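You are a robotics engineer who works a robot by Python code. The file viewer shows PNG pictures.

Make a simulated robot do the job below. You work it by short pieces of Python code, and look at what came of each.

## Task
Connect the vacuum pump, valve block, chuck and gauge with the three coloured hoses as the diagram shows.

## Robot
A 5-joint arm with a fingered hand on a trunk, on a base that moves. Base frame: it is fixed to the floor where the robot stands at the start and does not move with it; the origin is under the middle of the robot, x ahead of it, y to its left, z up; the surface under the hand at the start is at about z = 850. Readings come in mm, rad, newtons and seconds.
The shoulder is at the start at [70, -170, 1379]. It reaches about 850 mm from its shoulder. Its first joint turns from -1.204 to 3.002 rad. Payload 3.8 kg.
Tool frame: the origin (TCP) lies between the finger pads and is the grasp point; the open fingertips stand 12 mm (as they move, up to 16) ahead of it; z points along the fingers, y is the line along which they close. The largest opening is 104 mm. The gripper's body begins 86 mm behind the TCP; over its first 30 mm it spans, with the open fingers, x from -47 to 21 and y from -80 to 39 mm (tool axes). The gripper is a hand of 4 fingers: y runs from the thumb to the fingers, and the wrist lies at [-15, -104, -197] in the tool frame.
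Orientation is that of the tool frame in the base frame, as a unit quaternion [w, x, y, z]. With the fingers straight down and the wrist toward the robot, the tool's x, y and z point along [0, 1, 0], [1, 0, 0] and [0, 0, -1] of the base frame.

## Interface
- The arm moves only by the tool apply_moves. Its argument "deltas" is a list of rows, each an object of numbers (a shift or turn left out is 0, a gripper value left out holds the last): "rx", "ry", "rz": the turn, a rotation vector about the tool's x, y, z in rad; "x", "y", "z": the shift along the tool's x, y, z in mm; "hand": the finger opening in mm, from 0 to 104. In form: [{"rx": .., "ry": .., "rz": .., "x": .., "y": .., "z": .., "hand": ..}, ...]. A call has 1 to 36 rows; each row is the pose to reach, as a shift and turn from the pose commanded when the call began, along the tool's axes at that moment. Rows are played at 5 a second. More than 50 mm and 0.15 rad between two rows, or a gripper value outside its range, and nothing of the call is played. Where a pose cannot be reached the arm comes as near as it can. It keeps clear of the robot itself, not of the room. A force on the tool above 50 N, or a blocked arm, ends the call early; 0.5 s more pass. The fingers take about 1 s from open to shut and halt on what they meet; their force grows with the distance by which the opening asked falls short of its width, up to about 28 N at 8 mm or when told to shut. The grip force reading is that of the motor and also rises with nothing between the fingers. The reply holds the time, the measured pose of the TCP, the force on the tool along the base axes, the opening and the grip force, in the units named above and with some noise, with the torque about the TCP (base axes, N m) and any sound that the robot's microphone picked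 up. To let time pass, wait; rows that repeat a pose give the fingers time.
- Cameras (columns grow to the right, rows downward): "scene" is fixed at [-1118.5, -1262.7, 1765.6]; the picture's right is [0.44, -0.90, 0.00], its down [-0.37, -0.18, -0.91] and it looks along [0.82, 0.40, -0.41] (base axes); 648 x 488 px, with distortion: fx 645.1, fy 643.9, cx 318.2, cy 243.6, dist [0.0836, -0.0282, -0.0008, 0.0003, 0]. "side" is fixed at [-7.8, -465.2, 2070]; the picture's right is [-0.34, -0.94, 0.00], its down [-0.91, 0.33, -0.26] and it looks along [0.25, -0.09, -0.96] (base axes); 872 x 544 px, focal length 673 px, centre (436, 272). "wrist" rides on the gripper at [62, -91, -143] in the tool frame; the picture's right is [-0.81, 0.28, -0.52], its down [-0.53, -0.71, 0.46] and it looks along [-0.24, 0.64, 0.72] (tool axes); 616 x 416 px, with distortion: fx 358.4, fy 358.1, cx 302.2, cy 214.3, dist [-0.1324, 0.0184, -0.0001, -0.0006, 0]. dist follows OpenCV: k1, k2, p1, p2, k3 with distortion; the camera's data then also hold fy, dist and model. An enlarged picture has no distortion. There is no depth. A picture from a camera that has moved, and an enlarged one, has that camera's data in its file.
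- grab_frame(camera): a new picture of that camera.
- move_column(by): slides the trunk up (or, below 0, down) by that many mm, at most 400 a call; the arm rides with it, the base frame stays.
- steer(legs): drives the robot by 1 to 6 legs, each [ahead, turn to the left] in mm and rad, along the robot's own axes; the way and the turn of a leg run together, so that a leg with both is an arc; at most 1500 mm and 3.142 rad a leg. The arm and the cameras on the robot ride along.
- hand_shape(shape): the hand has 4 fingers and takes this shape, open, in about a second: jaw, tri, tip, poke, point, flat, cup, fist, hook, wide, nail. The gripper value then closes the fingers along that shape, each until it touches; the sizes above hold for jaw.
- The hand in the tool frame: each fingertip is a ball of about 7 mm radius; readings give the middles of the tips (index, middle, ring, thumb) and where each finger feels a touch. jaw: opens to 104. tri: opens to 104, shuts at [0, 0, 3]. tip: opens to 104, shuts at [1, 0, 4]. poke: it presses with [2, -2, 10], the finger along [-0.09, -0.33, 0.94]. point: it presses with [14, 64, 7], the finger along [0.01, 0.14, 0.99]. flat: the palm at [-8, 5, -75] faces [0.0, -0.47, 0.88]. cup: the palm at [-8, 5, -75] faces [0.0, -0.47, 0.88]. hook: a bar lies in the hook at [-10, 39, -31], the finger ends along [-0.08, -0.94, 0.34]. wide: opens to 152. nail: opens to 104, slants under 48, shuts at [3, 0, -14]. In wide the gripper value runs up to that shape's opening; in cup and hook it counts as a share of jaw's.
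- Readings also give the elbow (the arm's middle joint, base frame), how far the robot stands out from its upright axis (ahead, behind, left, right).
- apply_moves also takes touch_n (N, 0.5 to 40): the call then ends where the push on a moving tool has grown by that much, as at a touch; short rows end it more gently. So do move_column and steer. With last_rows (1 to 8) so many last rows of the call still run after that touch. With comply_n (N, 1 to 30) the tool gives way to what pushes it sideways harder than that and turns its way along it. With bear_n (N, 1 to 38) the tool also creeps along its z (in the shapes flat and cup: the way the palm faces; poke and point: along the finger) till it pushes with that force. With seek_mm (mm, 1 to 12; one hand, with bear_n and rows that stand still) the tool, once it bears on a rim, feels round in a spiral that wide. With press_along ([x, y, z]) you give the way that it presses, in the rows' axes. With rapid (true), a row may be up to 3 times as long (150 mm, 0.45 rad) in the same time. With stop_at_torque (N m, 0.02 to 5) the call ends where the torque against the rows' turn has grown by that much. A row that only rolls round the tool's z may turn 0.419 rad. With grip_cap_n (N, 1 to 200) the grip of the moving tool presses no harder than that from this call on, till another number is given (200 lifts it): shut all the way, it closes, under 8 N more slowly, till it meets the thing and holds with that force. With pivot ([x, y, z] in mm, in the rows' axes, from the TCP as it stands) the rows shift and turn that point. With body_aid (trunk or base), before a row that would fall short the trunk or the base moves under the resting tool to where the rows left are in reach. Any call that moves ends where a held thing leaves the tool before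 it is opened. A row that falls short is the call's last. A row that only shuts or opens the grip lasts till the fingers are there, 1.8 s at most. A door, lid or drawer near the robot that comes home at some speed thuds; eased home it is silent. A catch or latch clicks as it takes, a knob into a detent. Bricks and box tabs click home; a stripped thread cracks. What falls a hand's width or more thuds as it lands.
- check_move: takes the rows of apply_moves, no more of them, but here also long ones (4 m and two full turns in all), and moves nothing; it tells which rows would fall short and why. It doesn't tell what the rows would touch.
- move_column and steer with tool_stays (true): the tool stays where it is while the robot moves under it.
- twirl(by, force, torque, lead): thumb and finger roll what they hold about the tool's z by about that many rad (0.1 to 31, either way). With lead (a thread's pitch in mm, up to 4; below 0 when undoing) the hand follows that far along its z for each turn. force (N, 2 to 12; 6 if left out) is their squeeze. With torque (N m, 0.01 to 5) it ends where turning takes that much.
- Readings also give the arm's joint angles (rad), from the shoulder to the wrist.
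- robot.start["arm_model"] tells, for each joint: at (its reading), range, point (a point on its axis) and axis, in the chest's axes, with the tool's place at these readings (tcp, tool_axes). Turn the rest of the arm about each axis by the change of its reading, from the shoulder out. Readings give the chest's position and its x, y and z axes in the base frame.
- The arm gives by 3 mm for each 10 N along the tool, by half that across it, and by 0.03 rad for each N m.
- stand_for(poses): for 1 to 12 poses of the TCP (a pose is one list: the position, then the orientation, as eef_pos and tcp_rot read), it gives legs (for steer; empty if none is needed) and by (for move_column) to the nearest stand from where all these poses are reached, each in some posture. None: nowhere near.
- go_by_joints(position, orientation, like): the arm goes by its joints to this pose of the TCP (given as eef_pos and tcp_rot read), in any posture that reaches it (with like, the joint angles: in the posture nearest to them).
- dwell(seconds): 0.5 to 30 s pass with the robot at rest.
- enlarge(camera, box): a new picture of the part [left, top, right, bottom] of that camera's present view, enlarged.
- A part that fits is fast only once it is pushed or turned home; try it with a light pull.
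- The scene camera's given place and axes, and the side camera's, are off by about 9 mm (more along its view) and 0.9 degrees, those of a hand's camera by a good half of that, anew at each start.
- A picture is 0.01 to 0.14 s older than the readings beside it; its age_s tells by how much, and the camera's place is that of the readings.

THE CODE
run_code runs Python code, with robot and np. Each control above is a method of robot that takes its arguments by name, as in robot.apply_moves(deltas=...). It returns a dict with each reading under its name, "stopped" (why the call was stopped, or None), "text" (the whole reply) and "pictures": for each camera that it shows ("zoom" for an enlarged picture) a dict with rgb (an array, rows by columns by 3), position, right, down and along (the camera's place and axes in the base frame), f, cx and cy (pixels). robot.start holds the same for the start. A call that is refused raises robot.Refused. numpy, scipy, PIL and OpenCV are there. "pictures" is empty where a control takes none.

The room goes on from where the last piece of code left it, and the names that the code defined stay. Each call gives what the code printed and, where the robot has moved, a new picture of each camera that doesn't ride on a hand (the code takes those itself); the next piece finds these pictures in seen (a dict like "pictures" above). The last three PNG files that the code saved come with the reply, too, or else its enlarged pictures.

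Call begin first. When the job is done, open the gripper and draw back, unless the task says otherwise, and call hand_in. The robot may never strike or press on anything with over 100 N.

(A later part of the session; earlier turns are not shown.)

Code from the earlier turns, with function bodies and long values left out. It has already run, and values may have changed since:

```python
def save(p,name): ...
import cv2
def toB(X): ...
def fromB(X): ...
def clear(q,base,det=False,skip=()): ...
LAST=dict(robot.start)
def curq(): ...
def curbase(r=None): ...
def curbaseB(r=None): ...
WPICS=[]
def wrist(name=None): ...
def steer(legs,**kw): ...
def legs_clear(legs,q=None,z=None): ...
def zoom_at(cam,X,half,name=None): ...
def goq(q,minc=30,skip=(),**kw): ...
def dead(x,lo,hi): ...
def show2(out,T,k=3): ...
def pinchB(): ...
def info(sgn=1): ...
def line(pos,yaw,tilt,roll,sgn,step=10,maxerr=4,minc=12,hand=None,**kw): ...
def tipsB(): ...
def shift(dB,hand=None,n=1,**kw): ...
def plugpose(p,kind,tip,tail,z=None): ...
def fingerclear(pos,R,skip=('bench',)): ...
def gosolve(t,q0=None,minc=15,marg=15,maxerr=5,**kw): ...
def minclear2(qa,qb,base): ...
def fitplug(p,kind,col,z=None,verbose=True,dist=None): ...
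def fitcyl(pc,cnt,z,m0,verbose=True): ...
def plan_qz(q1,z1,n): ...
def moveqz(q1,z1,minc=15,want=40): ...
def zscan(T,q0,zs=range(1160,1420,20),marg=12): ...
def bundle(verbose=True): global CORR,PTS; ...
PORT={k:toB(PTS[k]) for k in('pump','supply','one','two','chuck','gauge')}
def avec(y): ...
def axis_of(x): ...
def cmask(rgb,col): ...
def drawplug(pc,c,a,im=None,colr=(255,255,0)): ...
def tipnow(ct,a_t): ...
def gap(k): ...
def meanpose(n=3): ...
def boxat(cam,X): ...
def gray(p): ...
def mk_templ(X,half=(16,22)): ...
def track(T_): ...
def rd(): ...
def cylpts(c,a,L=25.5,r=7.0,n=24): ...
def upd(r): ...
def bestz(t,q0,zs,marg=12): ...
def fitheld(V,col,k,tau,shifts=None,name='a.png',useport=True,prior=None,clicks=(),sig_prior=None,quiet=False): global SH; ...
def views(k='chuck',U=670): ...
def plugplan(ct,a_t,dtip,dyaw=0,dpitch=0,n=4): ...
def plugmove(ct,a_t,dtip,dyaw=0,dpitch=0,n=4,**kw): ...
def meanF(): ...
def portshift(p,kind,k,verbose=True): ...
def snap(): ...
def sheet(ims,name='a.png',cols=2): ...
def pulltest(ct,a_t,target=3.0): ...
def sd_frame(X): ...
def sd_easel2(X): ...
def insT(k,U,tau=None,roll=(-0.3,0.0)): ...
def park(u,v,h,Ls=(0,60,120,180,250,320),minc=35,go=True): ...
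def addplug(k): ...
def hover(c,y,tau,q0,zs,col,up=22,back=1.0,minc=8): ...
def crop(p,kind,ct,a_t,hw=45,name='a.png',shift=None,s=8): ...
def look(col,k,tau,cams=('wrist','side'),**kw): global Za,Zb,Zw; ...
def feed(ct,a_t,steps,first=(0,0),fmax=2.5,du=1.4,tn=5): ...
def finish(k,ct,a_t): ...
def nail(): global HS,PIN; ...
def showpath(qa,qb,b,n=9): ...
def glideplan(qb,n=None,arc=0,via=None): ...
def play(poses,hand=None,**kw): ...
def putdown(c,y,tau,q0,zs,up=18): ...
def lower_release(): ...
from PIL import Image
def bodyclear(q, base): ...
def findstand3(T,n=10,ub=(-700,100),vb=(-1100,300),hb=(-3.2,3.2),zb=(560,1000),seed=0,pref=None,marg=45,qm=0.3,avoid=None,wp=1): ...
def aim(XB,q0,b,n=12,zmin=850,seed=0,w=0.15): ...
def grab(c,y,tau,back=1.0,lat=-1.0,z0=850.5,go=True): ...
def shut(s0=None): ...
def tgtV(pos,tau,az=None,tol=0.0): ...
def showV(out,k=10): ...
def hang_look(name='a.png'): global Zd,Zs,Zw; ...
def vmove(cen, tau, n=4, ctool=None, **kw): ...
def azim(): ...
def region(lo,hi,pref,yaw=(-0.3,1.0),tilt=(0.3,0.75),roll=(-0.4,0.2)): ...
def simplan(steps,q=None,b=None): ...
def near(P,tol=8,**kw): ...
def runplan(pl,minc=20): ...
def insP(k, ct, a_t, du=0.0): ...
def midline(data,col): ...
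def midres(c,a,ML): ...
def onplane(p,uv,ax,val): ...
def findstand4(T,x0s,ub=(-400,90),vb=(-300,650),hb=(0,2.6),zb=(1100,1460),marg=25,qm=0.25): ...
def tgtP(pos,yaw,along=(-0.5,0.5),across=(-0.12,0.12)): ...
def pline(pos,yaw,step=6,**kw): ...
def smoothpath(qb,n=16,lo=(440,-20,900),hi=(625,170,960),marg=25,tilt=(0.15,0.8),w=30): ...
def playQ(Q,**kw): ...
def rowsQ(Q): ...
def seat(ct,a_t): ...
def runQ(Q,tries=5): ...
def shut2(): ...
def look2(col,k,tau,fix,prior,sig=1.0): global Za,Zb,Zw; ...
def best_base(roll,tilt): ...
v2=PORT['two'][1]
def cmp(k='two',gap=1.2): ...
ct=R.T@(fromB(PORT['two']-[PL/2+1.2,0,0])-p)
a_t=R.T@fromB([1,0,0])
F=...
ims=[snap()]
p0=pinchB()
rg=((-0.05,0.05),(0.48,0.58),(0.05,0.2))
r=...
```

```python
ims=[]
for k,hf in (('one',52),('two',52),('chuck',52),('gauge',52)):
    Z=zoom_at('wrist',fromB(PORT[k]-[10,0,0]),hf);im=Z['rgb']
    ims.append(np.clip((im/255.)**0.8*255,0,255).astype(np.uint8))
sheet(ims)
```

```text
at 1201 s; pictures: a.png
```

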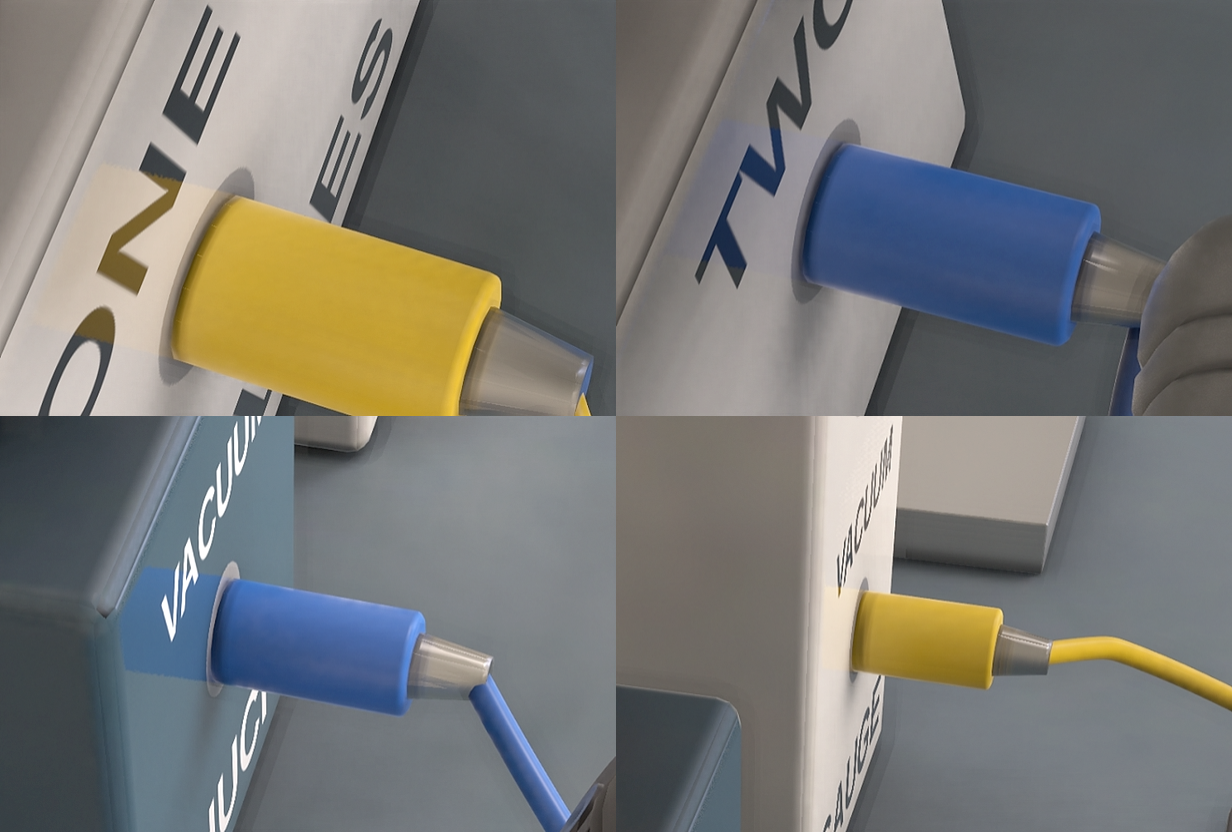

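```python
r=line([590,v2,962],(0,0.25),(0.45,0.58),(-0.15,0.2),1,step=8,minc=20,touch_n=6)
if not r['stopped']:
    r=goq([-0.4,1.01,2.12,-1.80,2.39],minc=22);info()
print(legs_clear([[-350,0]]))
```

```text
plan n 7 err 0.0 clr 15 dq 0.05 end ytr [0.058 0.51  0.005] q [-0.    0.78  1.7  -1.89  2.52]
Traceback (most recent call last):
  File "code253", line 1, in <module>
    r=line([590,v2,962],(0,0.25),(0.45,0.58),(-0.15,0.2),1,step=8,minc=20,touch_n=6)
  File "code25", line 30, in line
    if em>maxerr or cm<minc or dq>0.45: raise Exception('bad plan')
                                        ^^^^^^^^^^^^^^^^^^^^^^^^^^^
Exception: bad plan
at 1201 s; pictures: none, as the robot has not moved
```

```python
r=line([590,v2,962],(0.24,0.28),(0.54,0.58),(-0.15,0.2),1,step=8,minc=22,touch_n=6)
if not r['stopped']:
    r=goq([-0.4,1.01,2.12,-1.80,2.39],minc=22);info()
print(legs_clear([[-350,0]]))
```

```text
plan n 7 err 0.0 clr 22 dq 0.05 end ytr [ 0.24   0.54  -0.021] q [-0.12  0.83  1.78 -1.77  2.48]
t 1203.7 stop None pinch [ 588.  -130.1  961.9] ytr [ 0.236  0.546 -0.025] F [-0.6  0.3 -0.1] w 20.1 g 0.0 q [-0.13  0.84  1.8  -1.77  2.49] z 1350.6 clr 31
STOPPED out of reach, approached as far as the arm can: row 5 (row 5: the arm can't take that pose from this posture; short by 15.0 mm and 0.087 rad)
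t 1205.0 stop out of reach, approached as far as the arm can: row 5 (row 5: the arm can't take that pose from this posture; short by 15.0 mm and 0.087 rad) pinch [ 548.2 -133.5  995.2] ytr [ 0.512  0.478 -0.171] F [ 0.6  0.  -0.6] w 20.1 g 0.0 q [-0.34  0.98  2.06 -1.8   2.41] z 1350.5 clr 79
(np.float64(88.91097286878279), array([-288.734, -362.401,    0.908, 1350.5  ]))
at 1205 s; pictures: scene, side
```

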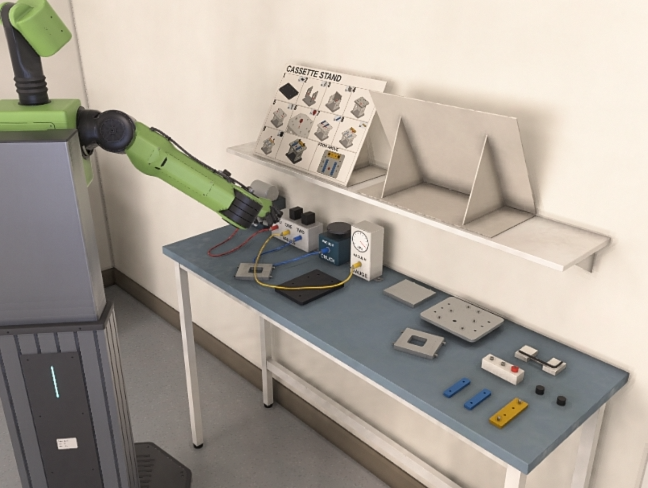

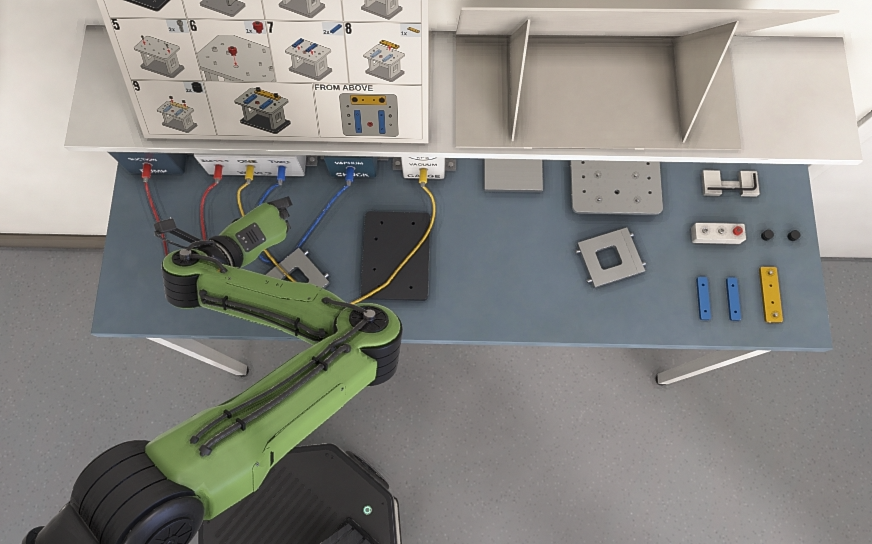

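```python
print(legs_clear([[-300,0],[0,0.45]]))
r=steer([[-300,0]]);info()
if not r['stopped']:
    r=steer([[0,0.45]]);info()
print(curbaseB(),clear(curq(),curbase()).min())
if clear(curq(),curbase()).min()>90:
    upd(robot.hand_shape(shape='jaw'));r=upd(robot.apply_moves(deltas=[{'hand':100}]));print(r['gripper_width'],r['stopped'])
```

```text
(np.float64(87.77581826667769), array([-257.974, -322.983,    1.358, 1350.5  ]))
t 1207.2 stop None pinch [ 362.8 -375.8  994.5] ytr [ 0.496  0.47  -0.171] F [0.9 0.  0.5] w 20.1 g 0.0 q [-0.34  0.97  2.06 -1.8   2.4 ] z 1350.6 clr 175
t 1209.0 stop None pinch [ 328.1 -106.8  995.2] ytr [ 0.934  0.474 -0.172] F [-0.2 -0.4 -1. ] w 20.1 g 0.1 q [-0.34  0.97  2.06 -1.8   2.4 ] z 1350.7 clr 177
[-258.789 -322.396    1.334 1350.7  ] 134.73312664860376
95.6 None
at 1216 s; pictures: scene, side
```

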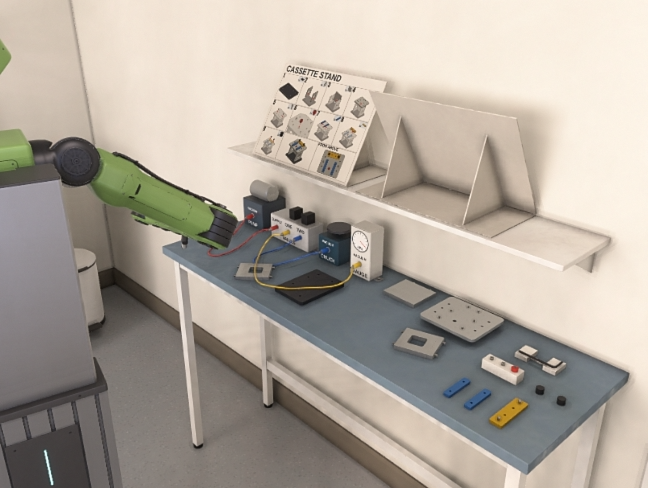

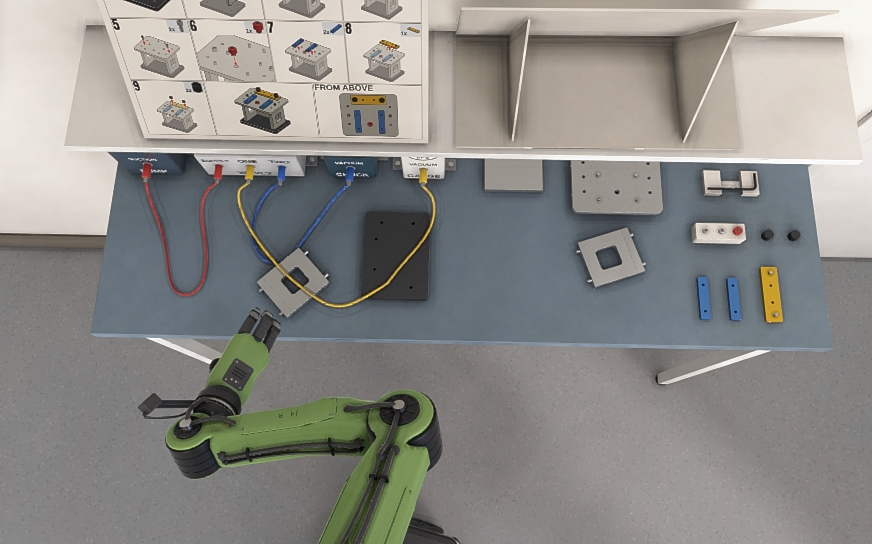

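```python
upd(robot.dwell(seconds=3))
st=robot.start['pictures']['side']['rgb'];now=robot.grab_frame(camera='side')['pictures']['side']['rgb']
A=np.vstack([st[120:380,60:872],now[120:380,60:872],((st[120:380,60:872].astype(int)+now[120:380,60:872])//2).astype(np.uint8)])
Image.fromarray(cv2.resize(A,None,fx=1.5,fy=1.5,interpolation=cv2.INTER_CUBIC)).save('a.png')
ims=[]
for k in PORT:
    Z=zoom_at('side',fromB([668,PORT[k][1],PORT[k][2]]),72.6)
    im=Z['rgb'];h,w=im.shape[:2]
    im=im[h//2-130:h//2+130,w//2-130:w//2+130];im=np.clip((im/255.)**0.75*255,0,255).astype(np.uint8)
    im=cv2.resize(im,(400,400),interpolation=cv2.INTER_CUBIC);cv2.putText(im,k,(5,390),0,0.8,(255,255,0),2);ims.append(im)
Image.fromarray(np.vstack([np.hstack(ims[:3]),np.hstack(ims[3:6])])).save('c.png')
Z=zoom_at('scene',fromB([620,-130,890]),110);save(Z,'b.png')
import os;print([f for f in os.listdir('.') if f.endswith('.png')]);print(len(WPICS))
```

```text
['a.png', 'c.png', 'ref_side.png', 'd.png', 'yellow.png', 'ref_scene.png', 'a_scene.png', 'a_side.png', 'red.png', 'b.png']
295
at 1219 s; pictures: scene, side, a.png, c.png, b.png
```

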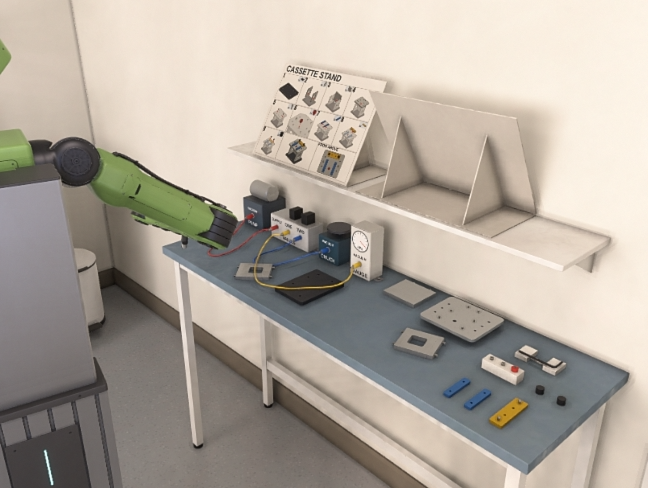

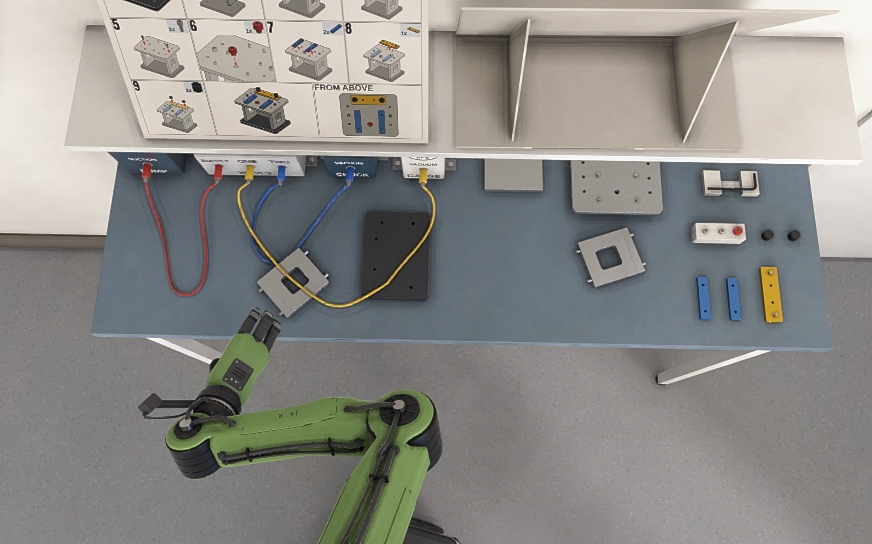

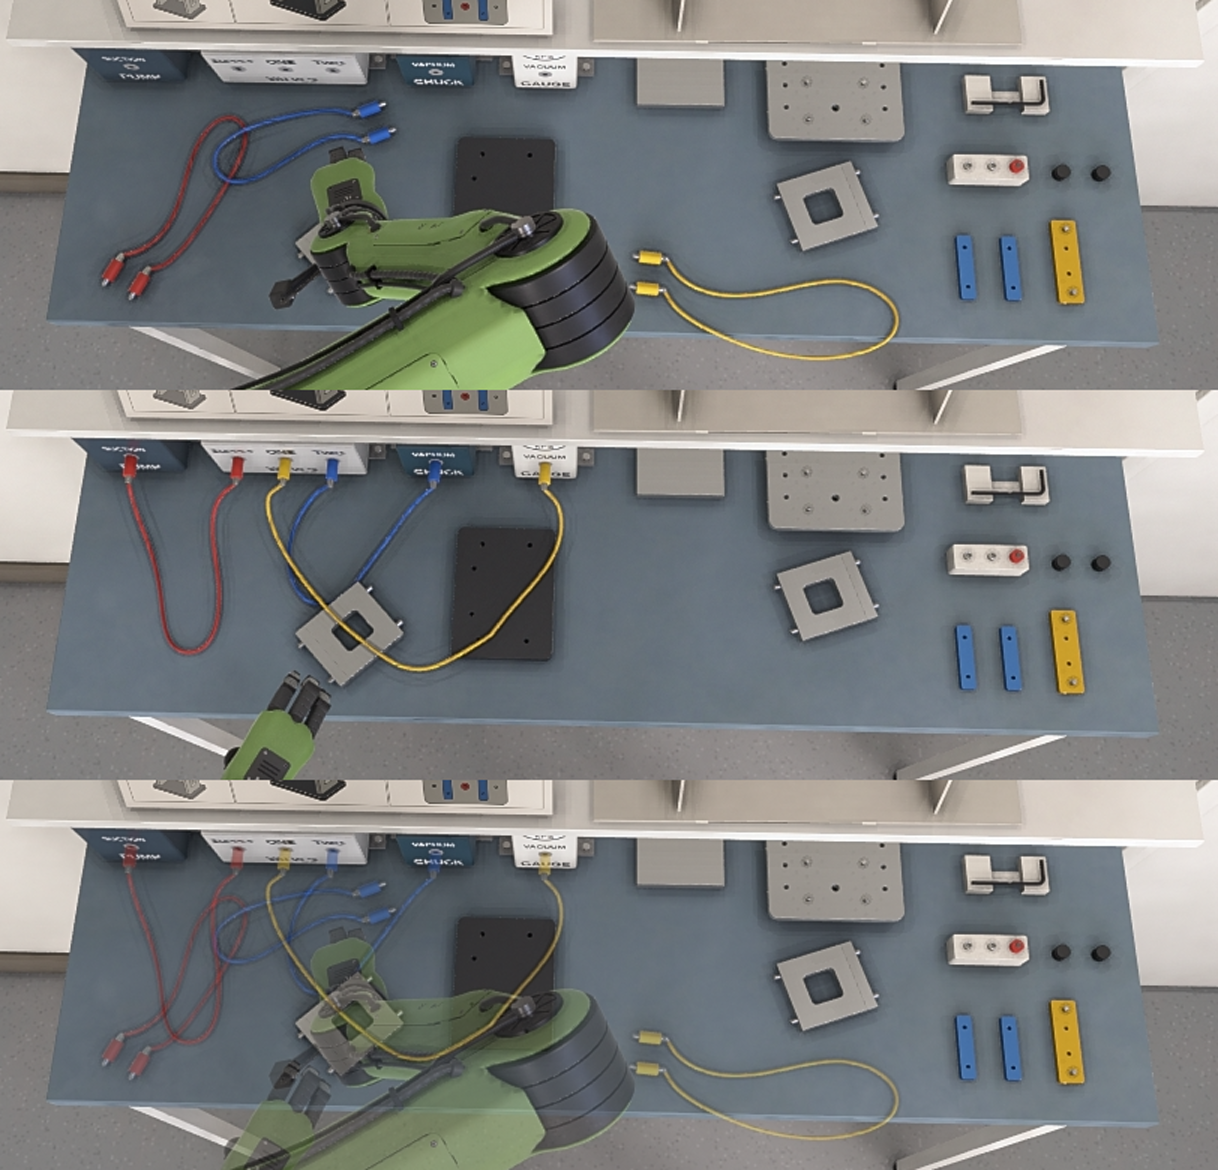

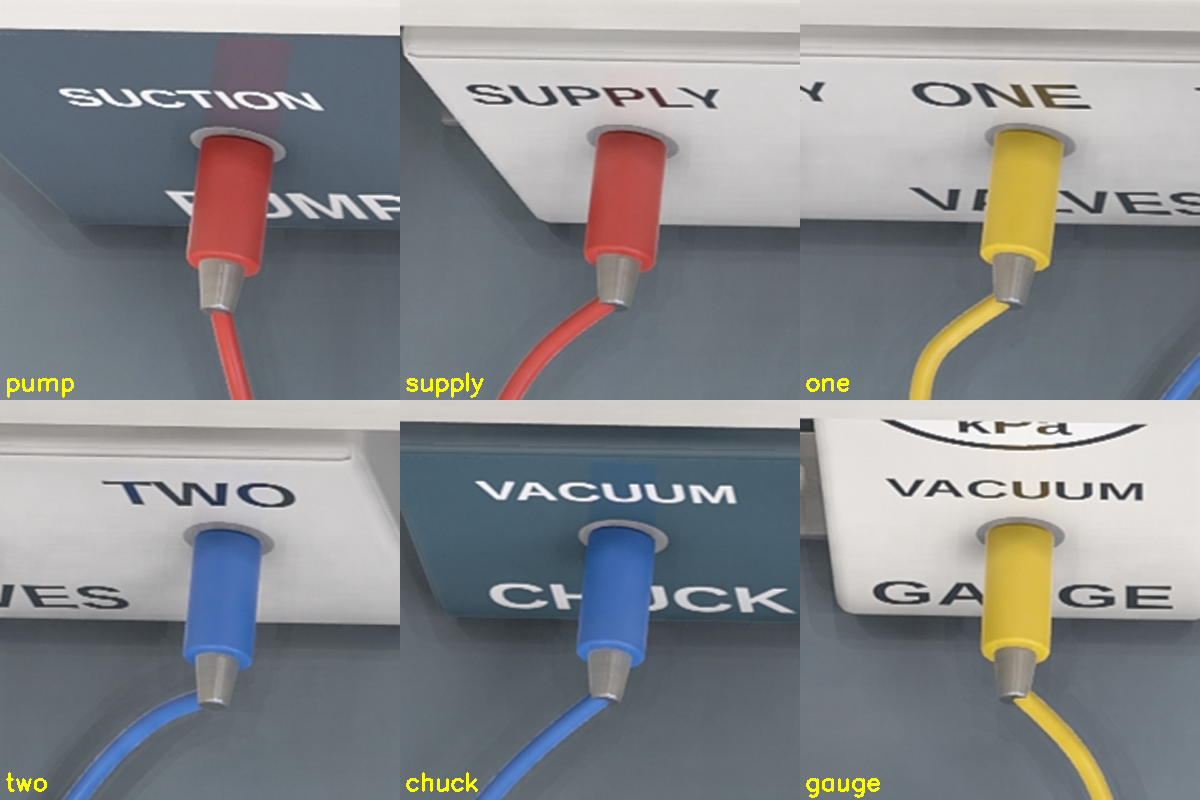

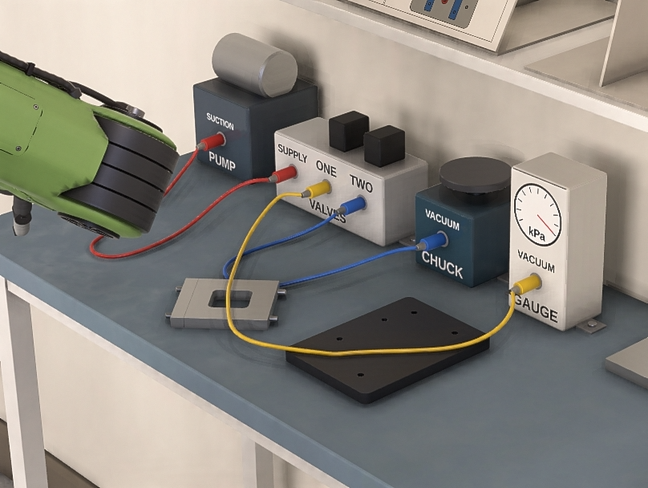

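```python
c=[(i,toB(np.array(p['position'])).round(0)) for i,p in enumerate(WPICS)]
hi=[(i,x) for i,x in c if x[2]>1150 and x[0]>450]
print(hi)
idx=[i for i,x in hi][-6:]
if idx: sheet([WPICS[i] for i in idx])
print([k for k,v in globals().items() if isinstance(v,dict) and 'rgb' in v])
```

```text
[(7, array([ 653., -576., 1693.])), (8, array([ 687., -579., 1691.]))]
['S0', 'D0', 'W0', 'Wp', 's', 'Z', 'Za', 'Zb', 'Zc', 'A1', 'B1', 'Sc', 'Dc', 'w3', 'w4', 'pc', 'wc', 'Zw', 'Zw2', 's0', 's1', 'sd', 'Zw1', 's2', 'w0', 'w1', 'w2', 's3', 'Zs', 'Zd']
at 1219 s; pictures: a.png
```

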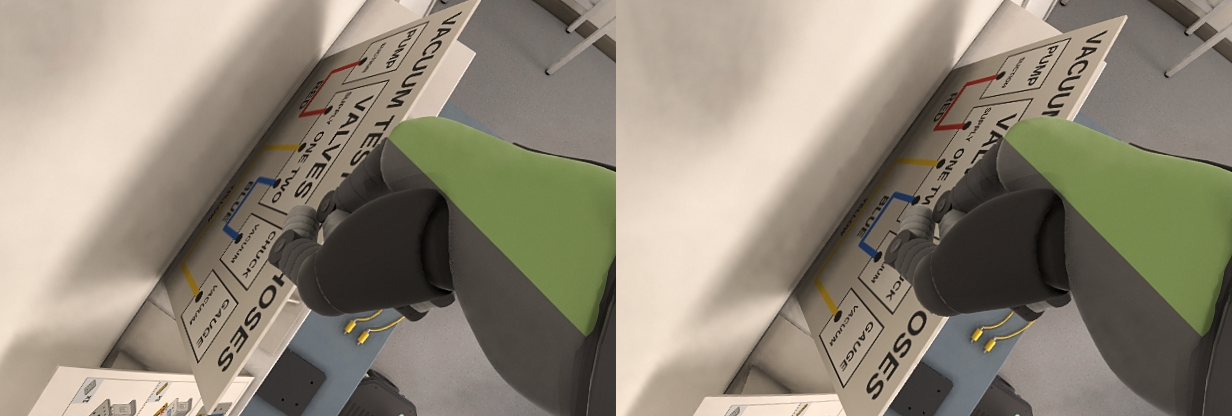

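Request:
hand_in()

```text
Handed in.
```

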